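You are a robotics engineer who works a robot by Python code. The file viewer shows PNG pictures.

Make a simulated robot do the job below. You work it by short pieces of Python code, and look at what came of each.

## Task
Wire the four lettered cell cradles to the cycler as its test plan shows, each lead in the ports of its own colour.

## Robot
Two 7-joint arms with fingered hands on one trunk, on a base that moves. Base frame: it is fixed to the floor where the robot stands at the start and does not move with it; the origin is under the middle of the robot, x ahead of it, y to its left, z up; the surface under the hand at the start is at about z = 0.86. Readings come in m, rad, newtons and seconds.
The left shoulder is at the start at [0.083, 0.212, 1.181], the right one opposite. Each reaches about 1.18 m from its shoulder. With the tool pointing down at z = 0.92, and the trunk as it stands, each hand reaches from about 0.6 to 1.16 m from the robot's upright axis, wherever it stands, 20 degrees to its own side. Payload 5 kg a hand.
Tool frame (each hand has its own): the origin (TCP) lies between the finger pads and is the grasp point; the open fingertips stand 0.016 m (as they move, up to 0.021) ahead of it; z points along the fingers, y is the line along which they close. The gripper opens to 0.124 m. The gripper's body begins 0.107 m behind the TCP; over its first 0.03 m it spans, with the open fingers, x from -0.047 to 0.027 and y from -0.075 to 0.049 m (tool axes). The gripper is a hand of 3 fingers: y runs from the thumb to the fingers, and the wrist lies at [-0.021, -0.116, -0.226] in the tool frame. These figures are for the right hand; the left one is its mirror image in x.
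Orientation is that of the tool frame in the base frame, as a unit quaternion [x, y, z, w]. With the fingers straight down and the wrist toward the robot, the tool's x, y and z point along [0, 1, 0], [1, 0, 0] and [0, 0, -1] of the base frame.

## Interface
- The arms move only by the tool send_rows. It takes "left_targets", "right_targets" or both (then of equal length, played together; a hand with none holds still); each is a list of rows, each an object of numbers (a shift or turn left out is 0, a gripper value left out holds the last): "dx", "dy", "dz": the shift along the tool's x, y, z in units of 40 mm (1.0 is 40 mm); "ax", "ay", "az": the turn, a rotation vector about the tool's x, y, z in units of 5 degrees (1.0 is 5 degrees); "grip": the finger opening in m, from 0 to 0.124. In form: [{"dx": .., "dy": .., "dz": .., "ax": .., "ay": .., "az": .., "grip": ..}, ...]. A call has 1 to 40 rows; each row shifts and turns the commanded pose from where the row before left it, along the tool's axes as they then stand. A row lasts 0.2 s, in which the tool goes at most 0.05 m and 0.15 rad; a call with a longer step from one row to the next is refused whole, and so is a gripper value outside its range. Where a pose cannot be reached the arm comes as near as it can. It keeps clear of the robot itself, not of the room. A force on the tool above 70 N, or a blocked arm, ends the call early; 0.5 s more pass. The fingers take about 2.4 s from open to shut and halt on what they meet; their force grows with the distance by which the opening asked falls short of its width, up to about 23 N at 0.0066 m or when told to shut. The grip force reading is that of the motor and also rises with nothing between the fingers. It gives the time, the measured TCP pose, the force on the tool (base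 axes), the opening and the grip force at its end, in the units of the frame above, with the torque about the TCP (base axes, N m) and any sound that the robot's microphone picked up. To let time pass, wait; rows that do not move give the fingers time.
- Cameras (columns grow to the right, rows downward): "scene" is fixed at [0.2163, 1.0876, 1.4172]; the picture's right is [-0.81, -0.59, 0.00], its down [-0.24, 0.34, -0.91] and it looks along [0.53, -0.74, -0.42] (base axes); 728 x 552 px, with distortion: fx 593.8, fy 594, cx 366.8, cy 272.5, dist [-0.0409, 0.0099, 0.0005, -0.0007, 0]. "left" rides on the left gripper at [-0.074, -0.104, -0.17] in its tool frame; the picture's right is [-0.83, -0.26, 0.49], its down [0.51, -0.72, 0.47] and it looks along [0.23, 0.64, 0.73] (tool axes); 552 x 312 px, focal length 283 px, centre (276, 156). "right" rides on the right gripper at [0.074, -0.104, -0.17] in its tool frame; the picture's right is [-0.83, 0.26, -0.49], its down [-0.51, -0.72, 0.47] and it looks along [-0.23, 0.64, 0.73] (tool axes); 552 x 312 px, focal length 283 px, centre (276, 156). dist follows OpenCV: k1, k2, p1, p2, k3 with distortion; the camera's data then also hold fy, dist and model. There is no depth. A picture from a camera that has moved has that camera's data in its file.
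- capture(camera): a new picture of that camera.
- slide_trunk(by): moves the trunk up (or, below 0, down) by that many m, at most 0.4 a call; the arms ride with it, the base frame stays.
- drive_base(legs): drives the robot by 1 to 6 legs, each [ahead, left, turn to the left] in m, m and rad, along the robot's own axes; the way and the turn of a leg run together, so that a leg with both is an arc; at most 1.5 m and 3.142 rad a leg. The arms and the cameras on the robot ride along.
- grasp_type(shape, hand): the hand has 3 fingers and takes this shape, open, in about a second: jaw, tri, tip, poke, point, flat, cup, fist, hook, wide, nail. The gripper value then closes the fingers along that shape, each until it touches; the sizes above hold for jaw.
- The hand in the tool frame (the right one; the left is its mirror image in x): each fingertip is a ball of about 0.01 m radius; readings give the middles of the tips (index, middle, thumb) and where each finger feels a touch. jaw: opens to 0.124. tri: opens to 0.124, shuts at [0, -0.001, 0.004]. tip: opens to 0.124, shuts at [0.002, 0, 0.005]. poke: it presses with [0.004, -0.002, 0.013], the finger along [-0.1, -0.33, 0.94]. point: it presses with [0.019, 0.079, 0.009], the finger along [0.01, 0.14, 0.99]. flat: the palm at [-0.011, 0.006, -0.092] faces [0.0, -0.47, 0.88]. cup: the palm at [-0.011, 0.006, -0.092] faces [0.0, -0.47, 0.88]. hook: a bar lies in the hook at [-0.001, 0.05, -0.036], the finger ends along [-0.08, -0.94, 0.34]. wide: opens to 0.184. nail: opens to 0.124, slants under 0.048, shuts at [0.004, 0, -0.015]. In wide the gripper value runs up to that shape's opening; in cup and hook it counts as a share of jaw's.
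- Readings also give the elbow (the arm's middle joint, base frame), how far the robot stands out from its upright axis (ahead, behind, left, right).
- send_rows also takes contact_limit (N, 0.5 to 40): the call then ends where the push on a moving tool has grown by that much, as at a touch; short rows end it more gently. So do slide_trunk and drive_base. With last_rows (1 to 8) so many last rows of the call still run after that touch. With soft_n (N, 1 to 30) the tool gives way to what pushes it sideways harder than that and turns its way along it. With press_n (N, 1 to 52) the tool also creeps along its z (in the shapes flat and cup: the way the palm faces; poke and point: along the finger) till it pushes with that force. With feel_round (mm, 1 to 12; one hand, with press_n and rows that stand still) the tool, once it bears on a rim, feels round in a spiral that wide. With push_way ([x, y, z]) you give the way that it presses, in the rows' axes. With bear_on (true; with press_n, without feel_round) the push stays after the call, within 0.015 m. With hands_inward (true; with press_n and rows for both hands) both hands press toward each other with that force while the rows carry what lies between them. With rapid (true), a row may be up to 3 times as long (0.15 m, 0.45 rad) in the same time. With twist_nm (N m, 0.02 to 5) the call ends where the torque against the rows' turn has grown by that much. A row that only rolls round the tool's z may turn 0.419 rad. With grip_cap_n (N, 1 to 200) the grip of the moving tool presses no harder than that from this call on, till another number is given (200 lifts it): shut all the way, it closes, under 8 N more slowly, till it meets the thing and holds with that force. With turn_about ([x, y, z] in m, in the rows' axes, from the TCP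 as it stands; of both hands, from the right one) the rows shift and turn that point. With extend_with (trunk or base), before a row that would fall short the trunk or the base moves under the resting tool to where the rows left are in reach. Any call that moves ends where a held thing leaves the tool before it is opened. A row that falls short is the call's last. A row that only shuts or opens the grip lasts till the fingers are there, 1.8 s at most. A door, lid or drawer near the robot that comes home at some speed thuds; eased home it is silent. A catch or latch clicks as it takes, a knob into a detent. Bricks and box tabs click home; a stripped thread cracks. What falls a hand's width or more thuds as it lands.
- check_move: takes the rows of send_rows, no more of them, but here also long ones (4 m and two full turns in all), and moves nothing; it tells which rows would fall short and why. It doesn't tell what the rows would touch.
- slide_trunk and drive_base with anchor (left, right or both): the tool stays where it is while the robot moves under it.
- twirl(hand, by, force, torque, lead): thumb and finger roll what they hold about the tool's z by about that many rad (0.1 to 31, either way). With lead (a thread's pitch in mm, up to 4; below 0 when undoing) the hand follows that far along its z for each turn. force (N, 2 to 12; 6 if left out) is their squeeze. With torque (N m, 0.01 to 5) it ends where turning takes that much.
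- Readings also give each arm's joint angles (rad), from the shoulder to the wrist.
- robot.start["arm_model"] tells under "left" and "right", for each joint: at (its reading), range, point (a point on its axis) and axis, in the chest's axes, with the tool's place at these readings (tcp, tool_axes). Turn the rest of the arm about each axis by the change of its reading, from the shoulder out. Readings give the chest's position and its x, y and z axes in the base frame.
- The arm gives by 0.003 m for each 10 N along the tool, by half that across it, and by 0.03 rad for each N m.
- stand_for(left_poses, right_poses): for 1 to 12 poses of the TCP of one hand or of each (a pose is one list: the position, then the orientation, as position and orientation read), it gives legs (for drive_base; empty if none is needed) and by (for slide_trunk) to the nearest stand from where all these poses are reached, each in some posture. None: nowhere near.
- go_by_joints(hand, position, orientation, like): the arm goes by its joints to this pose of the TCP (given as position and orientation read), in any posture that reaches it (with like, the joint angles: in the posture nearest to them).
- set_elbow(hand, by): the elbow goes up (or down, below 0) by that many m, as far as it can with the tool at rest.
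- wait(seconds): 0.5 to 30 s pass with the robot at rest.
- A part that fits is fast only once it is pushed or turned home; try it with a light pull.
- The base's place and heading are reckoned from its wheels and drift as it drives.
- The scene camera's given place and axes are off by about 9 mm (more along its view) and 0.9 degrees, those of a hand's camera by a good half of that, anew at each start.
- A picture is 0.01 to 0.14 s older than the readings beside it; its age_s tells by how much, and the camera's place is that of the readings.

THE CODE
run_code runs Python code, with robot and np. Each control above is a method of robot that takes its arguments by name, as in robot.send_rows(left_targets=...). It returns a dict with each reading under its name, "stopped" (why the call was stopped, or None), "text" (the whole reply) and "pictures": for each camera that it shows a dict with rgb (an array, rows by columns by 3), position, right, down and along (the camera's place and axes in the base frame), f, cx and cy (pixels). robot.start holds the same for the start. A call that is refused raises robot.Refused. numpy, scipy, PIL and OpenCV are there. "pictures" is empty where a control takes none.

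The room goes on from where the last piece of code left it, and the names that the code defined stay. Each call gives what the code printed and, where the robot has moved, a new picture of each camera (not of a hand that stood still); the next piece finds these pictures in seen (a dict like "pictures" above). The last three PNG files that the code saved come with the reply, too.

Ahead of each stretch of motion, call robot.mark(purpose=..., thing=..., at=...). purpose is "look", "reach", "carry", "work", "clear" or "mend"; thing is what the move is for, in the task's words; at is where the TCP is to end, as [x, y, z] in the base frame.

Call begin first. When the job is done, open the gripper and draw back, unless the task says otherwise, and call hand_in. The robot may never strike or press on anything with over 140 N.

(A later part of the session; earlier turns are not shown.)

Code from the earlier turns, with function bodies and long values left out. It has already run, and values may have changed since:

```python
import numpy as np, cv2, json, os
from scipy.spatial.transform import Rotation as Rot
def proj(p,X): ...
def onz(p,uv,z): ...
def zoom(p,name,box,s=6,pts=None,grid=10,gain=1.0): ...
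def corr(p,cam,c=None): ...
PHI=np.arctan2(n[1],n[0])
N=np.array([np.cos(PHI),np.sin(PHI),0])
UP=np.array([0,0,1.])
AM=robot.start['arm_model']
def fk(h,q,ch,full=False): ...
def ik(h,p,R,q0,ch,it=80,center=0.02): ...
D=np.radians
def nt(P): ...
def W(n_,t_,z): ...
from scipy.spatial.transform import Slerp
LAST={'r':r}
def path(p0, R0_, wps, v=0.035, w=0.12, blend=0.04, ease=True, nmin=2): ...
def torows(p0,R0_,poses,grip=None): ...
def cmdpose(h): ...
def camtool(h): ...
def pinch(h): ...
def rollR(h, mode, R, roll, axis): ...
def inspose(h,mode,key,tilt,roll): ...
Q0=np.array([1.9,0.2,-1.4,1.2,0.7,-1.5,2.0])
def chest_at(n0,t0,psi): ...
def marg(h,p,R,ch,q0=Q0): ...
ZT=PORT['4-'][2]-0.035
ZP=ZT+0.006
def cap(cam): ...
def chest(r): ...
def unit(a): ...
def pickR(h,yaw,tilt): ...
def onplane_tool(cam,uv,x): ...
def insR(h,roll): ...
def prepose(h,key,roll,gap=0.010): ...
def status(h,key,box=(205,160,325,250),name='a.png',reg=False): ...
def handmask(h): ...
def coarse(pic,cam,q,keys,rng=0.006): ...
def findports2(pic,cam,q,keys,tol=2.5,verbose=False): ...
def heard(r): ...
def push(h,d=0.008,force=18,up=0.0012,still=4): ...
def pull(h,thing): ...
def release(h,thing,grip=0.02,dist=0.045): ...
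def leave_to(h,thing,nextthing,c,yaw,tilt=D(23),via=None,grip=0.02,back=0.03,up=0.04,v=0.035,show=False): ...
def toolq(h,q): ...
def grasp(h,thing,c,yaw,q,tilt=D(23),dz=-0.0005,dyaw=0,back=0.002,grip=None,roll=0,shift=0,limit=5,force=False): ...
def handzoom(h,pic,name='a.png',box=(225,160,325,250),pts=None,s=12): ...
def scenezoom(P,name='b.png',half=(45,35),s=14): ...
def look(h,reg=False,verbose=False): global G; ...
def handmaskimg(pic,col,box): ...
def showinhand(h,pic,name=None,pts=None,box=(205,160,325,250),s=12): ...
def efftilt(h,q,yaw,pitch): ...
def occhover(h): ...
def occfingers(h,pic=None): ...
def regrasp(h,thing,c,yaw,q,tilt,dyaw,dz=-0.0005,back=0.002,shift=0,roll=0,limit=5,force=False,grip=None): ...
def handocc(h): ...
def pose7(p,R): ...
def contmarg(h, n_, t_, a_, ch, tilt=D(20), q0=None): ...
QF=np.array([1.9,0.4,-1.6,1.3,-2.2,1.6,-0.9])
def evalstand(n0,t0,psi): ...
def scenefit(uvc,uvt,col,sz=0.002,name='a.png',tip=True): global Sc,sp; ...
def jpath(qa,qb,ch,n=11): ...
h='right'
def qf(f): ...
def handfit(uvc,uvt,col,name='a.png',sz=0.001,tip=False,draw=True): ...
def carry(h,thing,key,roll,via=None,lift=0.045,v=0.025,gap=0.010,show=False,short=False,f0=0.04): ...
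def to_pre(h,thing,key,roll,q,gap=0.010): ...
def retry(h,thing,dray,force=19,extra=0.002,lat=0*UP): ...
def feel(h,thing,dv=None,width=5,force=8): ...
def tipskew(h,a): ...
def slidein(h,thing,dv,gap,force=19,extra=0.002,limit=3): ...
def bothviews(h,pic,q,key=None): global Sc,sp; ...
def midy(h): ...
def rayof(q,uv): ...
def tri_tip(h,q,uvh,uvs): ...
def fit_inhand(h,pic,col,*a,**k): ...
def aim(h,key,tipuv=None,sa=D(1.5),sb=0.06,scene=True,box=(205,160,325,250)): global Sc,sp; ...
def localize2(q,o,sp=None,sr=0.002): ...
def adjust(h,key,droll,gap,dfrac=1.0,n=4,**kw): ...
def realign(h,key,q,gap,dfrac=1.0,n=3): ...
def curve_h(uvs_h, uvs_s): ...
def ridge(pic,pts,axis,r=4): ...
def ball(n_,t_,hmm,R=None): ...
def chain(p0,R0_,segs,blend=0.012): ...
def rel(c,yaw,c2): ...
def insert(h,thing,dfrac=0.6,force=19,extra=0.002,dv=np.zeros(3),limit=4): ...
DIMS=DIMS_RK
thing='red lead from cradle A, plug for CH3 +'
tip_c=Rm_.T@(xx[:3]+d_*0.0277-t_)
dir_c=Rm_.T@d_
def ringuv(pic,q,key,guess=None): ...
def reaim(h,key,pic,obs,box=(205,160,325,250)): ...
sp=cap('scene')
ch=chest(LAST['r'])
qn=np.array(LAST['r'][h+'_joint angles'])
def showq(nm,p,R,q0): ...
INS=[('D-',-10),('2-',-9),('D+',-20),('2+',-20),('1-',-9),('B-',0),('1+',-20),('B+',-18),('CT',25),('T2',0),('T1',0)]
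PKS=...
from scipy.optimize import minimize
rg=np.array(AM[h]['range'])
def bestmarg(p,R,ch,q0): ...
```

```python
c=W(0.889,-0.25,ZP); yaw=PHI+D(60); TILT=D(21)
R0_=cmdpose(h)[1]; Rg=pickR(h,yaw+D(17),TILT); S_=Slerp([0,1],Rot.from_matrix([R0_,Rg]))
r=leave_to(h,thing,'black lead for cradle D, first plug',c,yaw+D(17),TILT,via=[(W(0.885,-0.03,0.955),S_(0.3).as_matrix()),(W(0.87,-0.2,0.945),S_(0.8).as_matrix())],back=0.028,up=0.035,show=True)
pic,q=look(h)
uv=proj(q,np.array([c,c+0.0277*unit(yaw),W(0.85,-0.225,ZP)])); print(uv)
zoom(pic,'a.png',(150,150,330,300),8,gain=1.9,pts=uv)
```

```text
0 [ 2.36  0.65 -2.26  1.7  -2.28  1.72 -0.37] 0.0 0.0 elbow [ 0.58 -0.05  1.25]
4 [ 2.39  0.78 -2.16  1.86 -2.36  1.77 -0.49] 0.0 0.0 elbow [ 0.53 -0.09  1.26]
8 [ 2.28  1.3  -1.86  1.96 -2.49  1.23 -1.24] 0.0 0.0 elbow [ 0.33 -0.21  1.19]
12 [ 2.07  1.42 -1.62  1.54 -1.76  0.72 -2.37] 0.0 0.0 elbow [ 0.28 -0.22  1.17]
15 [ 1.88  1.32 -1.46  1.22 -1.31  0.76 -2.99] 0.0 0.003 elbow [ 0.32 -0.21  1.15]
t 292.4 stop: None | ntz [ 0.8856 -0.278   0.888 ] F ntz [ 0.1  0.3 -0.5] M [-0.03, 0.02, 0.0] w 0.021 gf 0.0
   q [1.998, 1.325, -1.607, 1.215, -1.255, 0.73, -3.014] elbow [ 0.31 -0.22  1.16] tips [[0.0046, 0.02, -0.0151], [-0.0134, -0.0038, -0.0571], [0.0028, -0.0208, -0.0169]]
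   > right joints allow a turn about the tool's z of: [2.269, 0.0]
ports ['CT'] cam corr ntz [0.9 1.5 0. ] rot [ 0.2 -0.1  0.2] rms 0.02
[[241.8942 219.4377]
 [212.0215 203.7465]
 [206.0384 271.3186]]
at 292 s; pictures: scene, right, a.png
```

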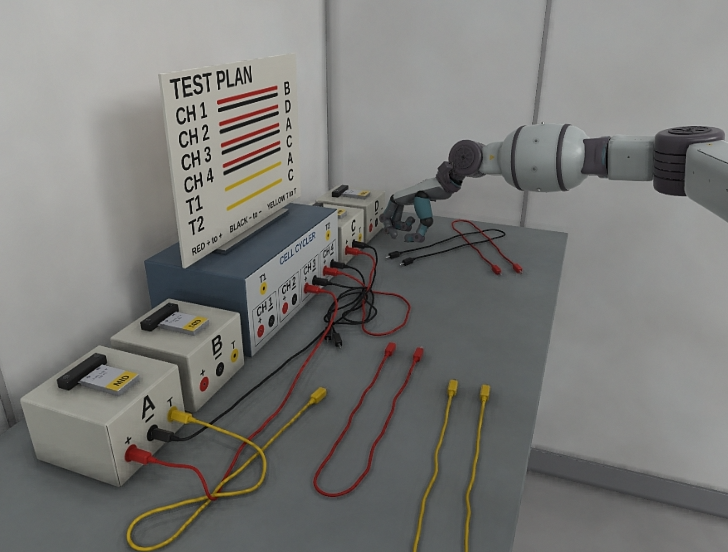

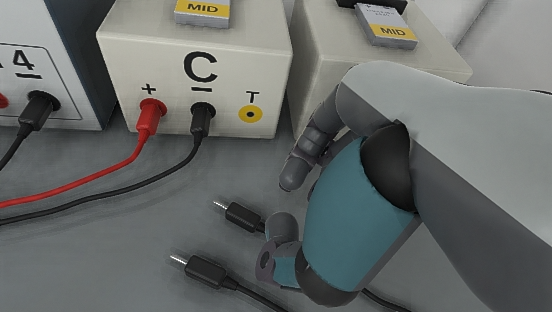

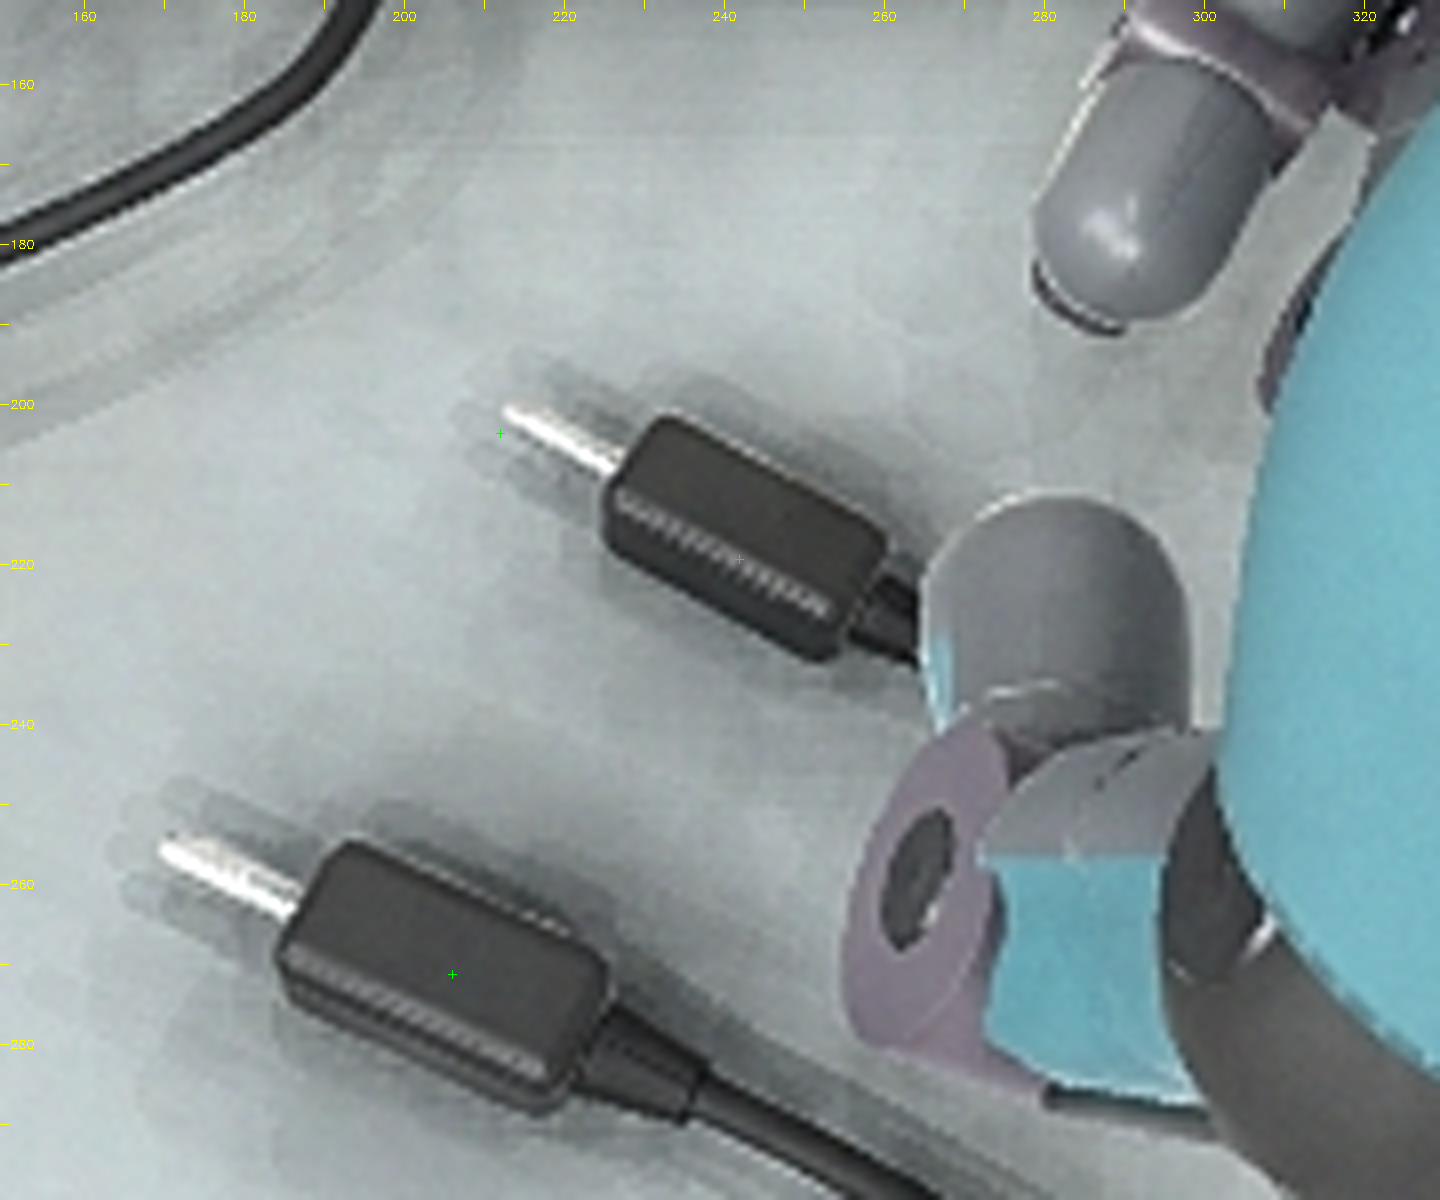

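```python
oA=handfit((242.5,217),(212,200.5),'k',sz=0.0007,name='a.png')
oB=handfit((204.5,271),(169,255),'k',sz=0.0007,name='b.png'); K4b=oB
print(rel(oA[0],oA[1]+D(15),oB[0]))
for dy in (17,14,11):
    p0,R0_=toolq(h,q); Rg=pickR(h,oA[1]+D(dy),TILT); tgt=oA[0]-0.0035*unit(oA[1])-Rg@pinch(h)
    ps=path(p0,R0_,[(tgt+0.02*UP,Rg),(tgt,Rg)],v=0.006,blend=0.012,ease=False)
    print(dy,robot.check_move(right_targets=torows(p0,R0_,ps))['text'][:300], bestmarg(tgt,Rg,chest(LAST['r']),LAST['r'][h+'_joint angles']))
acc=np.mean([cap('scene')['rgb'].astype(float) for i in range(6)],0); KN=dict(sp); KN['rgb']=acc.astype(np.uint8)
zoom(KN,'c.png',(295,255,420,360),12,gain=2.0)
```

```text
plug ntz [ 0.8901 -0.2505  0.8692] h mm 7.9 yaw/pitch/roll [58.3 -2.2  1.7] tip h 6.9 cost 29.5
plug ntz [ 0.8484 -0.2258  0.8733] h mm 12.0 yaw/pitch/roll [63.2 -3.6 17.1] tip h 10.3 cost 91.4
along 12 left 47
17 every row is in reach
right fingertips at the last pose, as now bent (base frame): [[0.939, -0.015, 0.872], [0.912, -0.044, 0.905], [0.898, -0.014, 0.873]] (np.float64(0.14), array([ 1.41,  1.27, -0.87,  1.27, -1.57,  0.82, -2.86]), array([ 0.31, -0.21,  1.09]))
14 every row is in reach
right fingertips at the last pose, as now bent (base frame): [[0.939, -0.016, 0.872], [0.91, -0.044, 0.905], [0.898, -0.013, 0.873]] (np.float64(0.24), array([ 1.53,  1.3 , -1.06,  1.3 , -1.57,  0.75, -2.76]), array([ 0.31, -0.21,  1.11]))
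11 every row is in reach
right fingertips at the last pose, as now bent (base frame): [[0.939, -0.017, 0.872], [0.908, -0.043, 0.905], [0.898, -0.012, 0.873]] (np.float64(0.35), array([ 1.73,  1.33, -1.33,  1.33, -1.57,  0.68, -2.65]), array([ 0.31, -0.21,  1.13]))
at 292 s; pictures: scene, a.png, b.png, c.png
```

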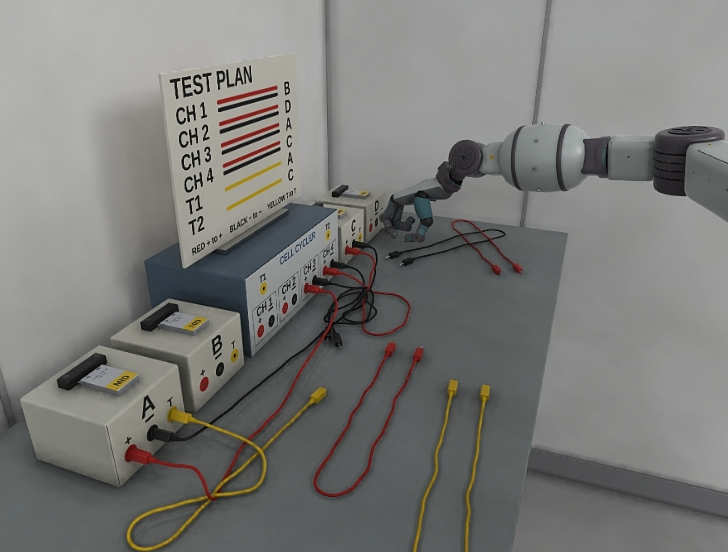

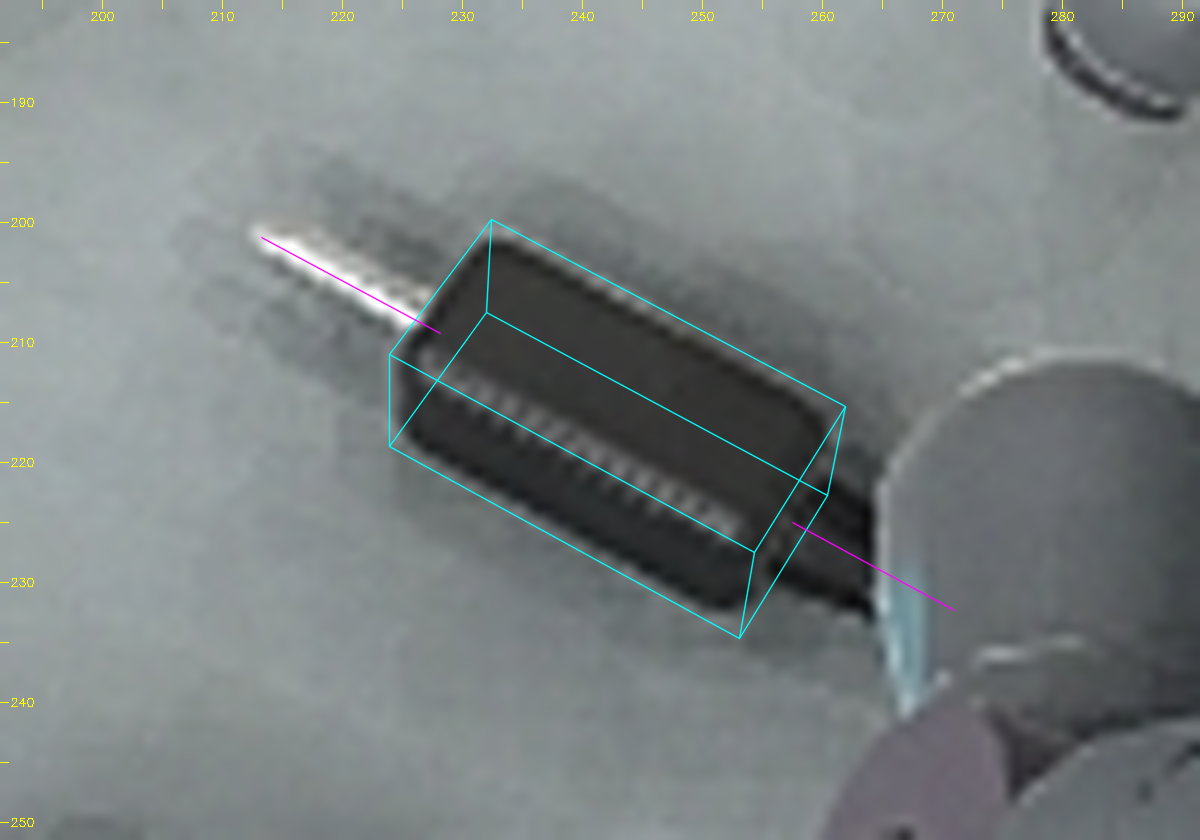

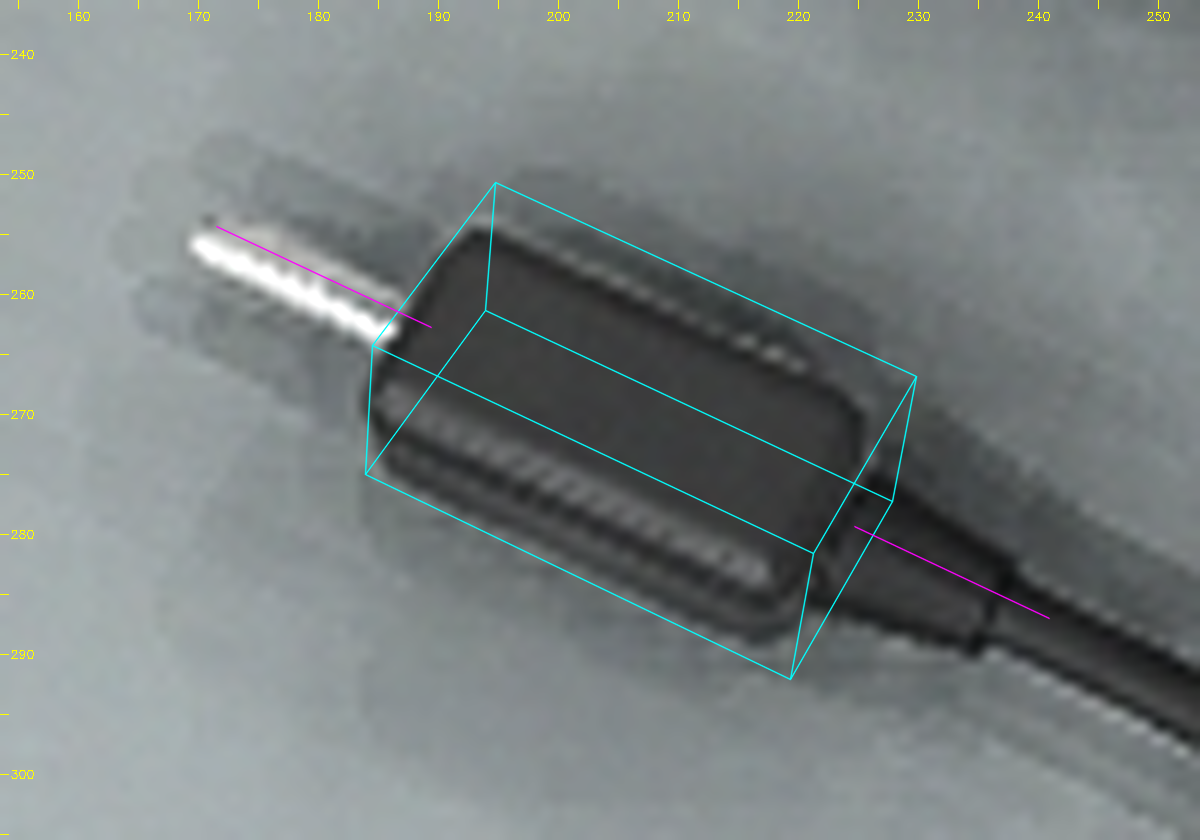

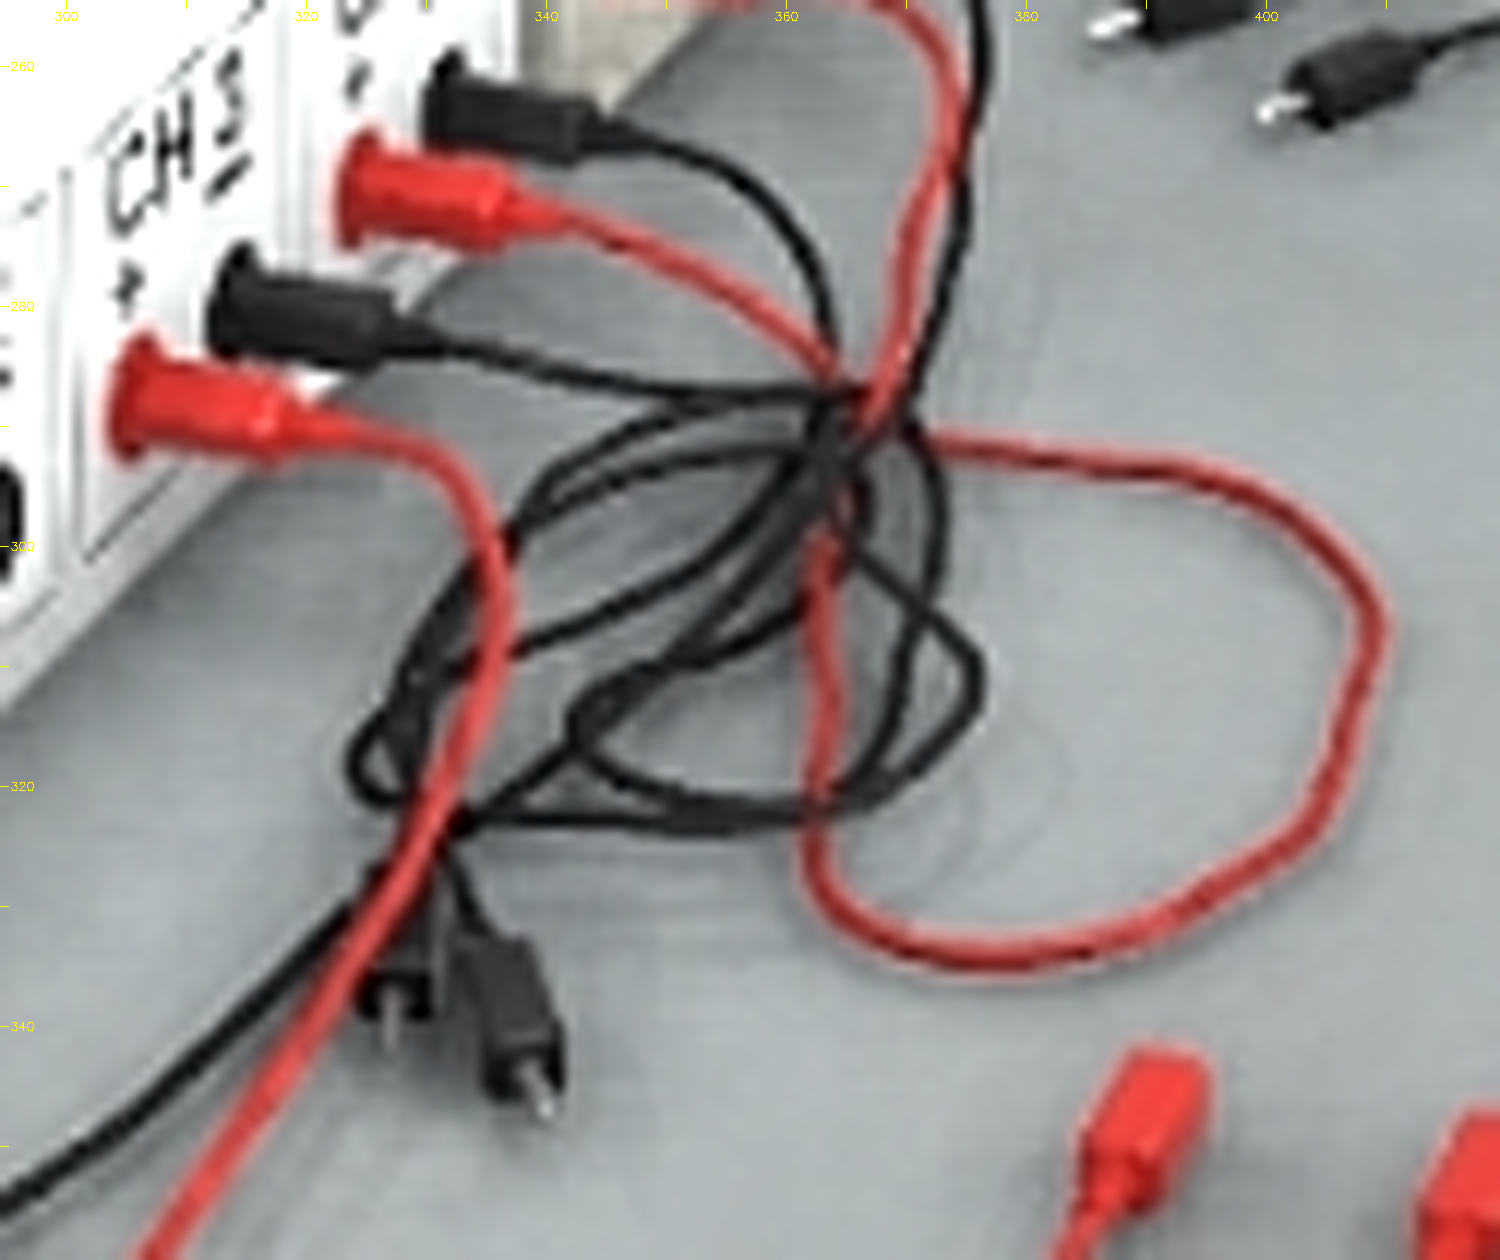

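```python
c=oA[0].copy(); c[2]=ZT+0.0066; c=c-0.0007*N; yaw=oA[1]+D(1)
thing='black lead plug for cradle D -'
ok=grasp(h,thing,c,yaw,q,TILT,back=0.0035,dz=-0.0004,dyaw=D(12),shift=0.0015,roll=D(1))
pic,q=look(h)
if ok:
    a0=efftilt(h,q,yaw+D(12),D(-1)); print('eff tilt',np.degrees(a0),'skew',np.degrees(tipskew(h,a0)))
    fit_inhand(h,pic,'k',a0,sa=D(1.5),b0=tipskew(h,a0),sb=0.08)
    bothviews(h,pic,q)
else:
    zoom(pic,'a.png',(180,140,360,280),8,gain=1.7)
print(LAST['r'][h+'_joint angles'])
```

```text
descent: stopped err mm [-0.7 -0.3  5.1] F [ 0.6  0.2 -0.1] touch None elbow [ 0.31 -0.22  1.15]
too high, not closing
ports ['CT'] cam corr ntz [2.9 0.8 0. ] rot [ 0.1 -0.3  0.2] rms 0.03
[1.981, 1.325, -1.646, 1.293, -1.412, 0.656, -2.758]
at 295 s; pictures: scene, right, a.png
```

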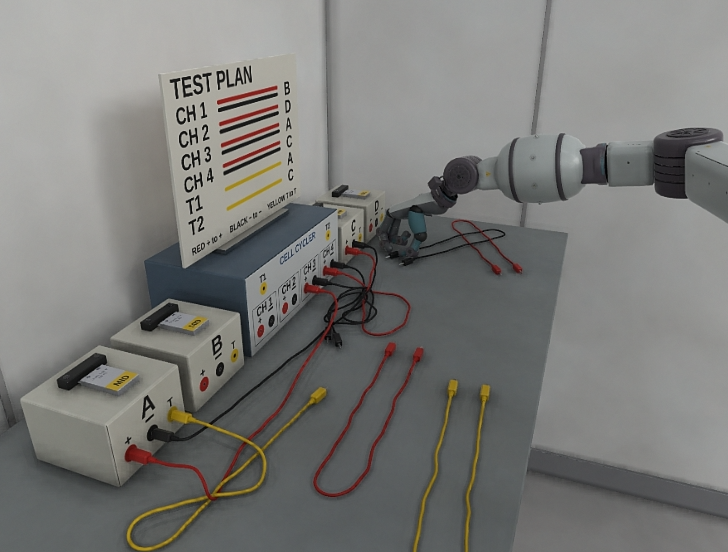

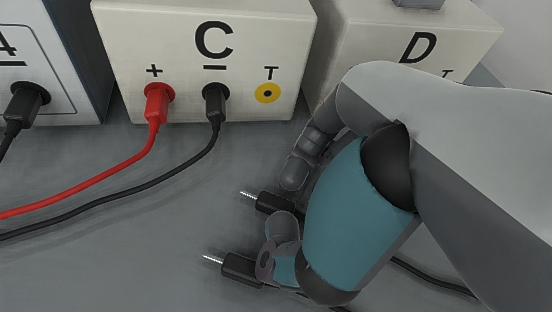

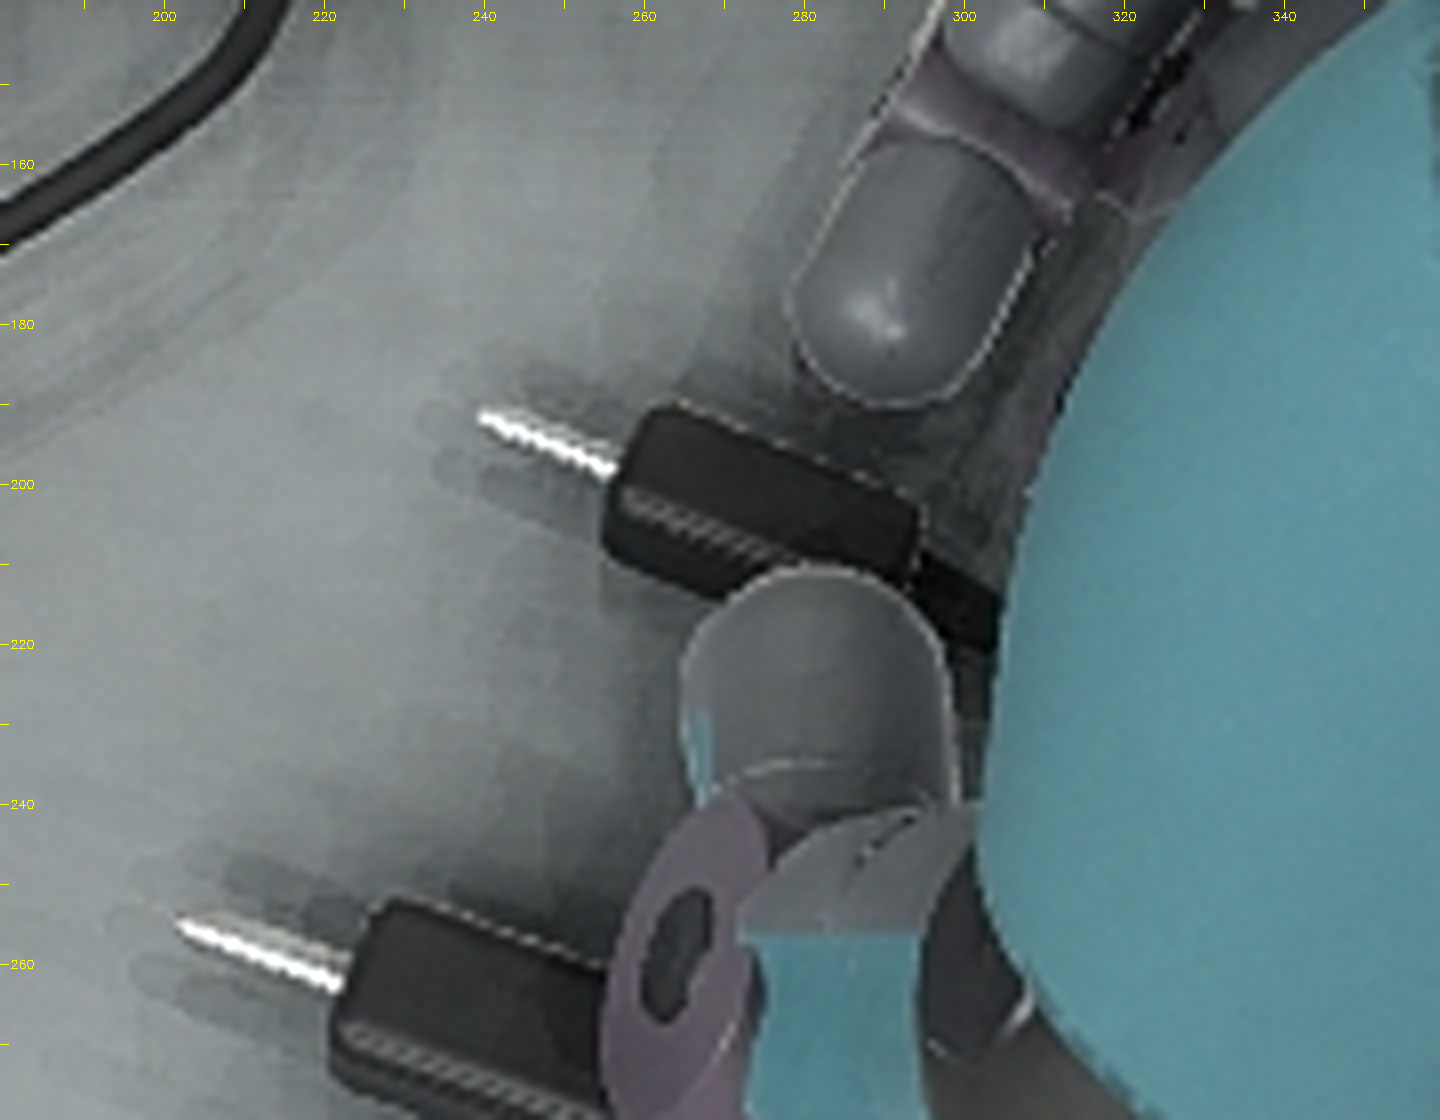

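```python
sp=cap('scene'); Sc=corr(sp,'scene')
zoom(sp,'a.png',(370,205,440,275),16,gain=1.9,grid=5)
print(LAST['r']['text'][:300])
oA2=handfit((274.5,204),(239,191),'k',sz=0.0005,name='b.png',tip=True)
pp,RR=toolq(h,q)
for f in LAST['r'][h+'_fingertips']: print(nt(pp+RR@np.array(f)).round(4))
print(nt(onz(q,(239,191),ZP)),nt(onz(q,(256.5,198),ZP)),nt(onz(q,(201.5,254.5),ZP)),nt(onz(q,(222,262),ZP)))
```

```text
t: 294.9
left_position: [0.2487, 1.3022, 1.0786]
left_orientation: [-0.243, 0.97, -0.002, 0.007]
left_force: [0.1, -0.1, -1.1]
left_moment: [0.02, -0.03, 0.01]
left_grip_width: 0.1237
left_grasp_force: 0.1
left_shape: jaw
left_fingertips: [[-0.0088, 0.071, 0.0041], [0.0158, 0.0708, 0.0048], [-0.0004
plug ntz [ 0.892  -0.251   0.8705] h mm 9.2 yaw/pitch/roll [64.9 -6.1 17.9] tip h 6.3 cost 72.5
[ 0.9095 -0.2661  0.8749]
[ 0.8748 -0.2849  0.908 ]
[ 0.8719 -0.2502  0.8769]
[ 0.9064 -0.2265  0.8673] [ 0.8994 -0.2384  0.8673] [ 0.8636 -0.199   0.8673] [ 0.8573 -0.211   0.8673]
at 295 s; pictures: a.png, b.png
```

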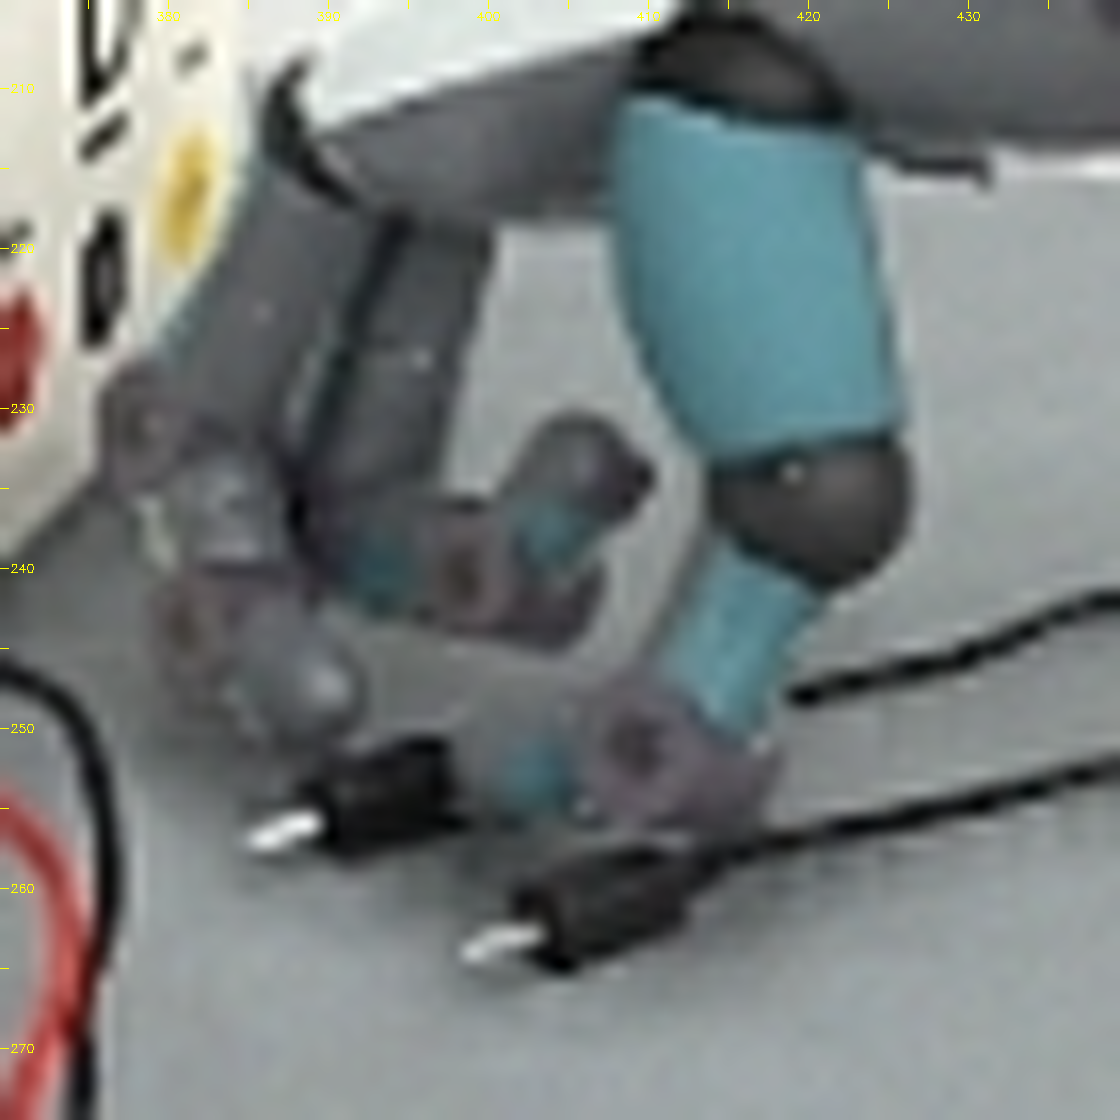

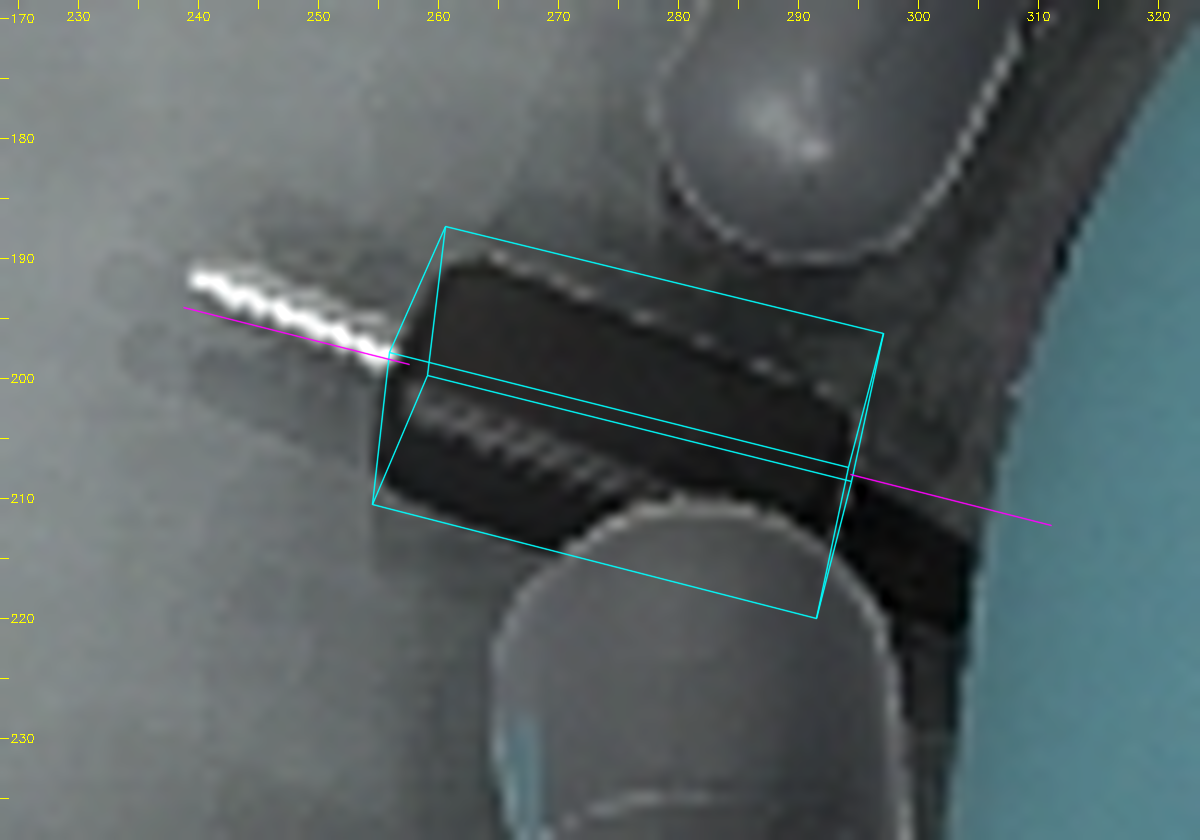

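```python
c=W(0.8925,-0.250,ZT+0.0066); yaw=PHI+D(59.5)
p0,R0_=toolq(h,q); Rg=rollR(h,1,pickR(h,yaw+D(18),TILT),D(4),unit(yaw)); tgt=c-0.0035*unit(yaw)-Rg@pinch(h)
print(robot.check_move(right_targets=torows(p0,R0_,[(tgt+0.004*UP,Rg),(tgt,Rg)]))['text'][:200])
ok=regrasp(h,thing,c,yaw,q,TILT,D(18),dz=-0.0002,back=0.0035,shift=0.0015,roll=D(4))
pic,q=look(h)
if ok:
    a0=efftilt(h,q,yaw+D(18),D(-1)); print('eff tilt',np.degrees(a0),'skew',np.degrees(tipskew(h,a0)))
    fit_inhand(h,pic,'k',a0,sa=D(1.5),b0=tipskew(h,a0),sb=0.08)
    bothviews(h,pic,q)
else:
    zoom(pic,'a.png',(180,140,360,280),8,gain=1.7)
print(LAST['r'][h+'_joint angles'])
```

```text
every row is in reach
right fingertips at the last pose, as now bent (base frame): [[0.941, -0.013, 0.87], [0.917, -0.044, 0.904], [0.9, -0.013, 0.874]]
descent: None err mm [ 0.9 -0.5  0.3] F [ 1.3 -1.4  1.1] touch [[-0.0027, 0.0222, -0.0069], None, [0.0048, -0.0466, -0.0132]]
closed: w 0.0099 gf 7.2 F [ 0.2 -0.3  1.8] touch [[0.0042, 0.0081, -0.0132], None, [0.0016, -0.007, -0.0164]] tips [[0.0061, 0.0141, -0.0146], [-0.0131, -0.0041, -0.068], [0.0037, -0.016, -0.0169]]
ports ['CT'] cam corr ntz [1.6 0.  0. ] rot [-0.  -0.2  0. ] rms 0.02
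eff tilt 22.836380537363322 skew -5.888661939148043
in hand: centre [  8.9  -2.9 -14.6] tip [34.5 -3.3 -3.9] tilt/skew/roll [22.7 -0.8 -3.6] tip px [241.3 189.7] cost 16.9
plug world: centre h 10.6 dir [ 0.32   0.947 -0.02 ]
[1.95, 1.279, -1.602, 1.19, -1.248, 0.745, -2.991]
at 298 s; pictures: scene, right, a.png, b.png
```

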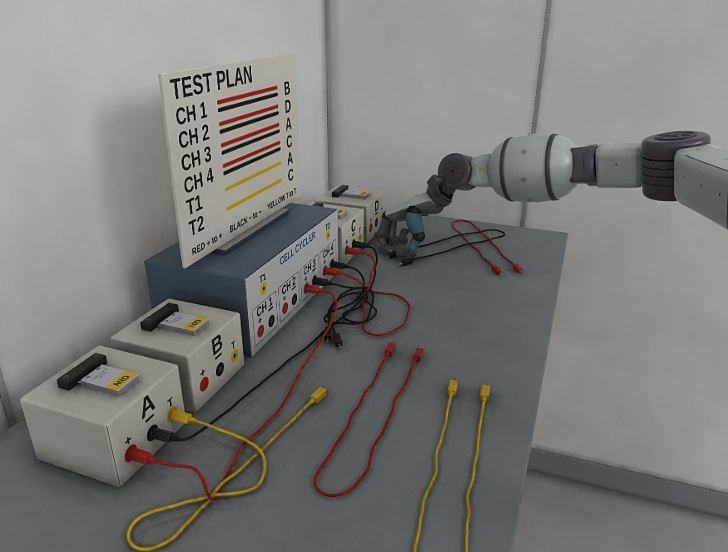

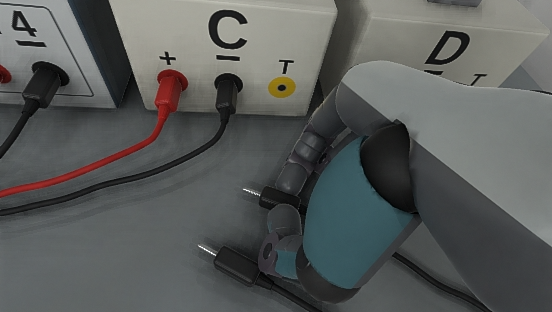

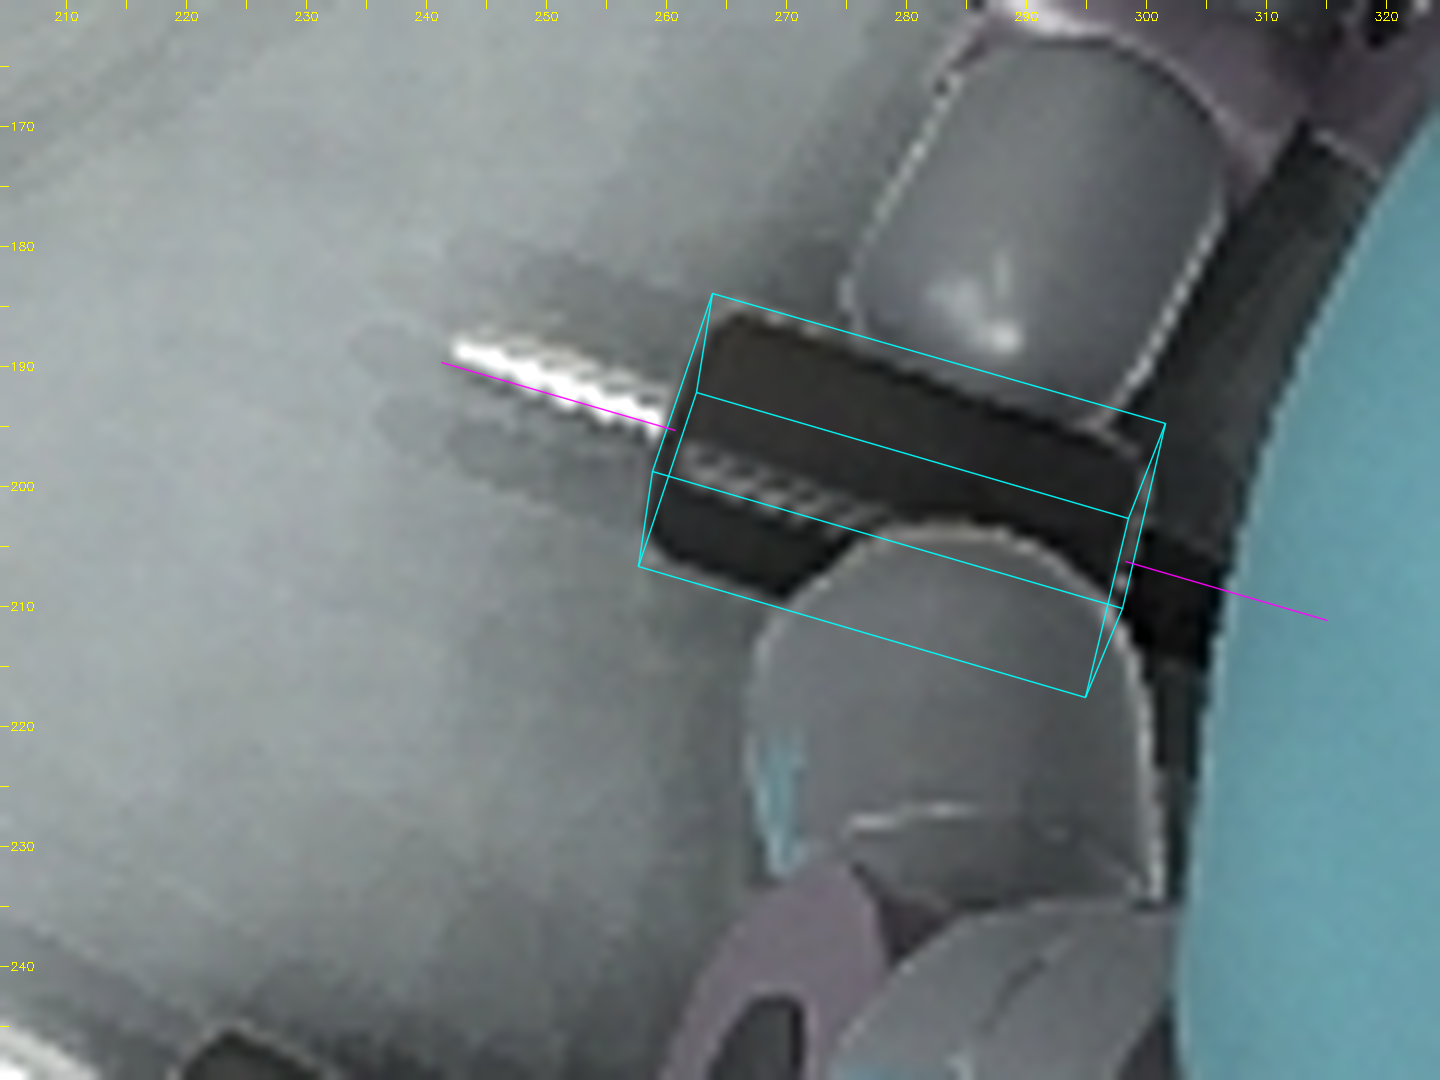

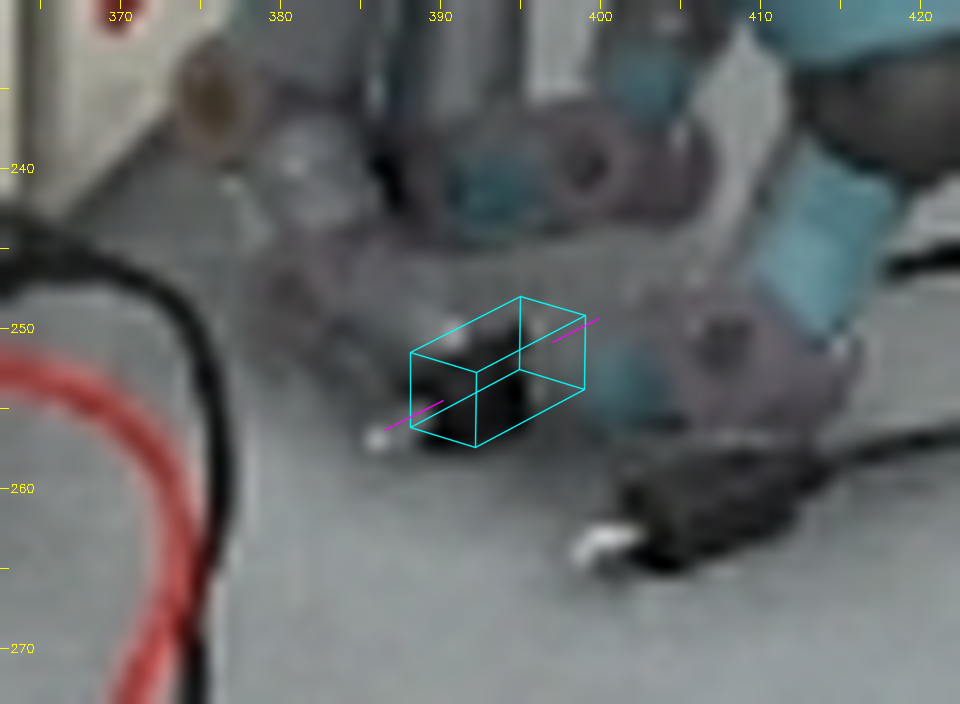

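```python
def nominal(a,b=D(-6),cen=(0.0087,-0.0029,-0.0115)):
    global tip_c,dir_c
    t_,Rm_=camtool(h); d_=np.array([np.cos(a)*np.cos(b),np.sin(b),np.sin(a)*np.cos(b)])
    tip_c=Rm_.T@(np.array(cen)+d_*(DIMS[0]/2+DIMS[3])-t_); dir_c=Rm_.T@d_
nominal(a0)
r=carry(h,thing,'D-',D(-8),via=[(W(0.885,-0.32,0.925),0.6)],lift=0.035,v=0.025,gap=0.012,short=True,f0=0.1)
pic,q=look(h)
fit_inhand(h,pic,'k',a0,sa=D(2),b0=tipskew(h,a0),sb=0.08)
bothviews(h,pic,q)
```

```text
t 300.7 stop: None | ntz [ 0.8976 -0.3789  0.9076] F ntz [0.5 0.6 0.7] M [0.02, 0.01, -0.01] w 0.0073 gf 10.5
   q [2.046, 1.229, -1.67, 1.337, -2.442, 1.225, -1.086] elbow [ 0.36 -0.2   1.16] tips [[0.0062, 0.0123, -0.0136], [-0.0129, -0.0028, -0.0722], [0.0026, -0.0148, -0.0168]]
   > right_touch: [[0.0037, 0.0061, -0.0125], -, [0.002, -0.0071, -0.0151]]
   > right joints allow a turn about the tool's z of: [1.571, -1.222]
ports ['D+', 'D-', 'DT'] cam corr ntz [-0.9  0.1  0. ] rot [-0.3  0.   0.2] rms 0.08
in hand: centre [  8.7  -2.9 -13.4] tip [34.2 -5.2 -2.8] tilt/skew/roll [22.7 -4.7 -5.1] tip px [240.1 192.7] cost 3.3
plug world: centre h 61.1 dir [ 1.    -0.019  0.012]
at 301 s; pictures: scene, right, a.png, b.png
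```

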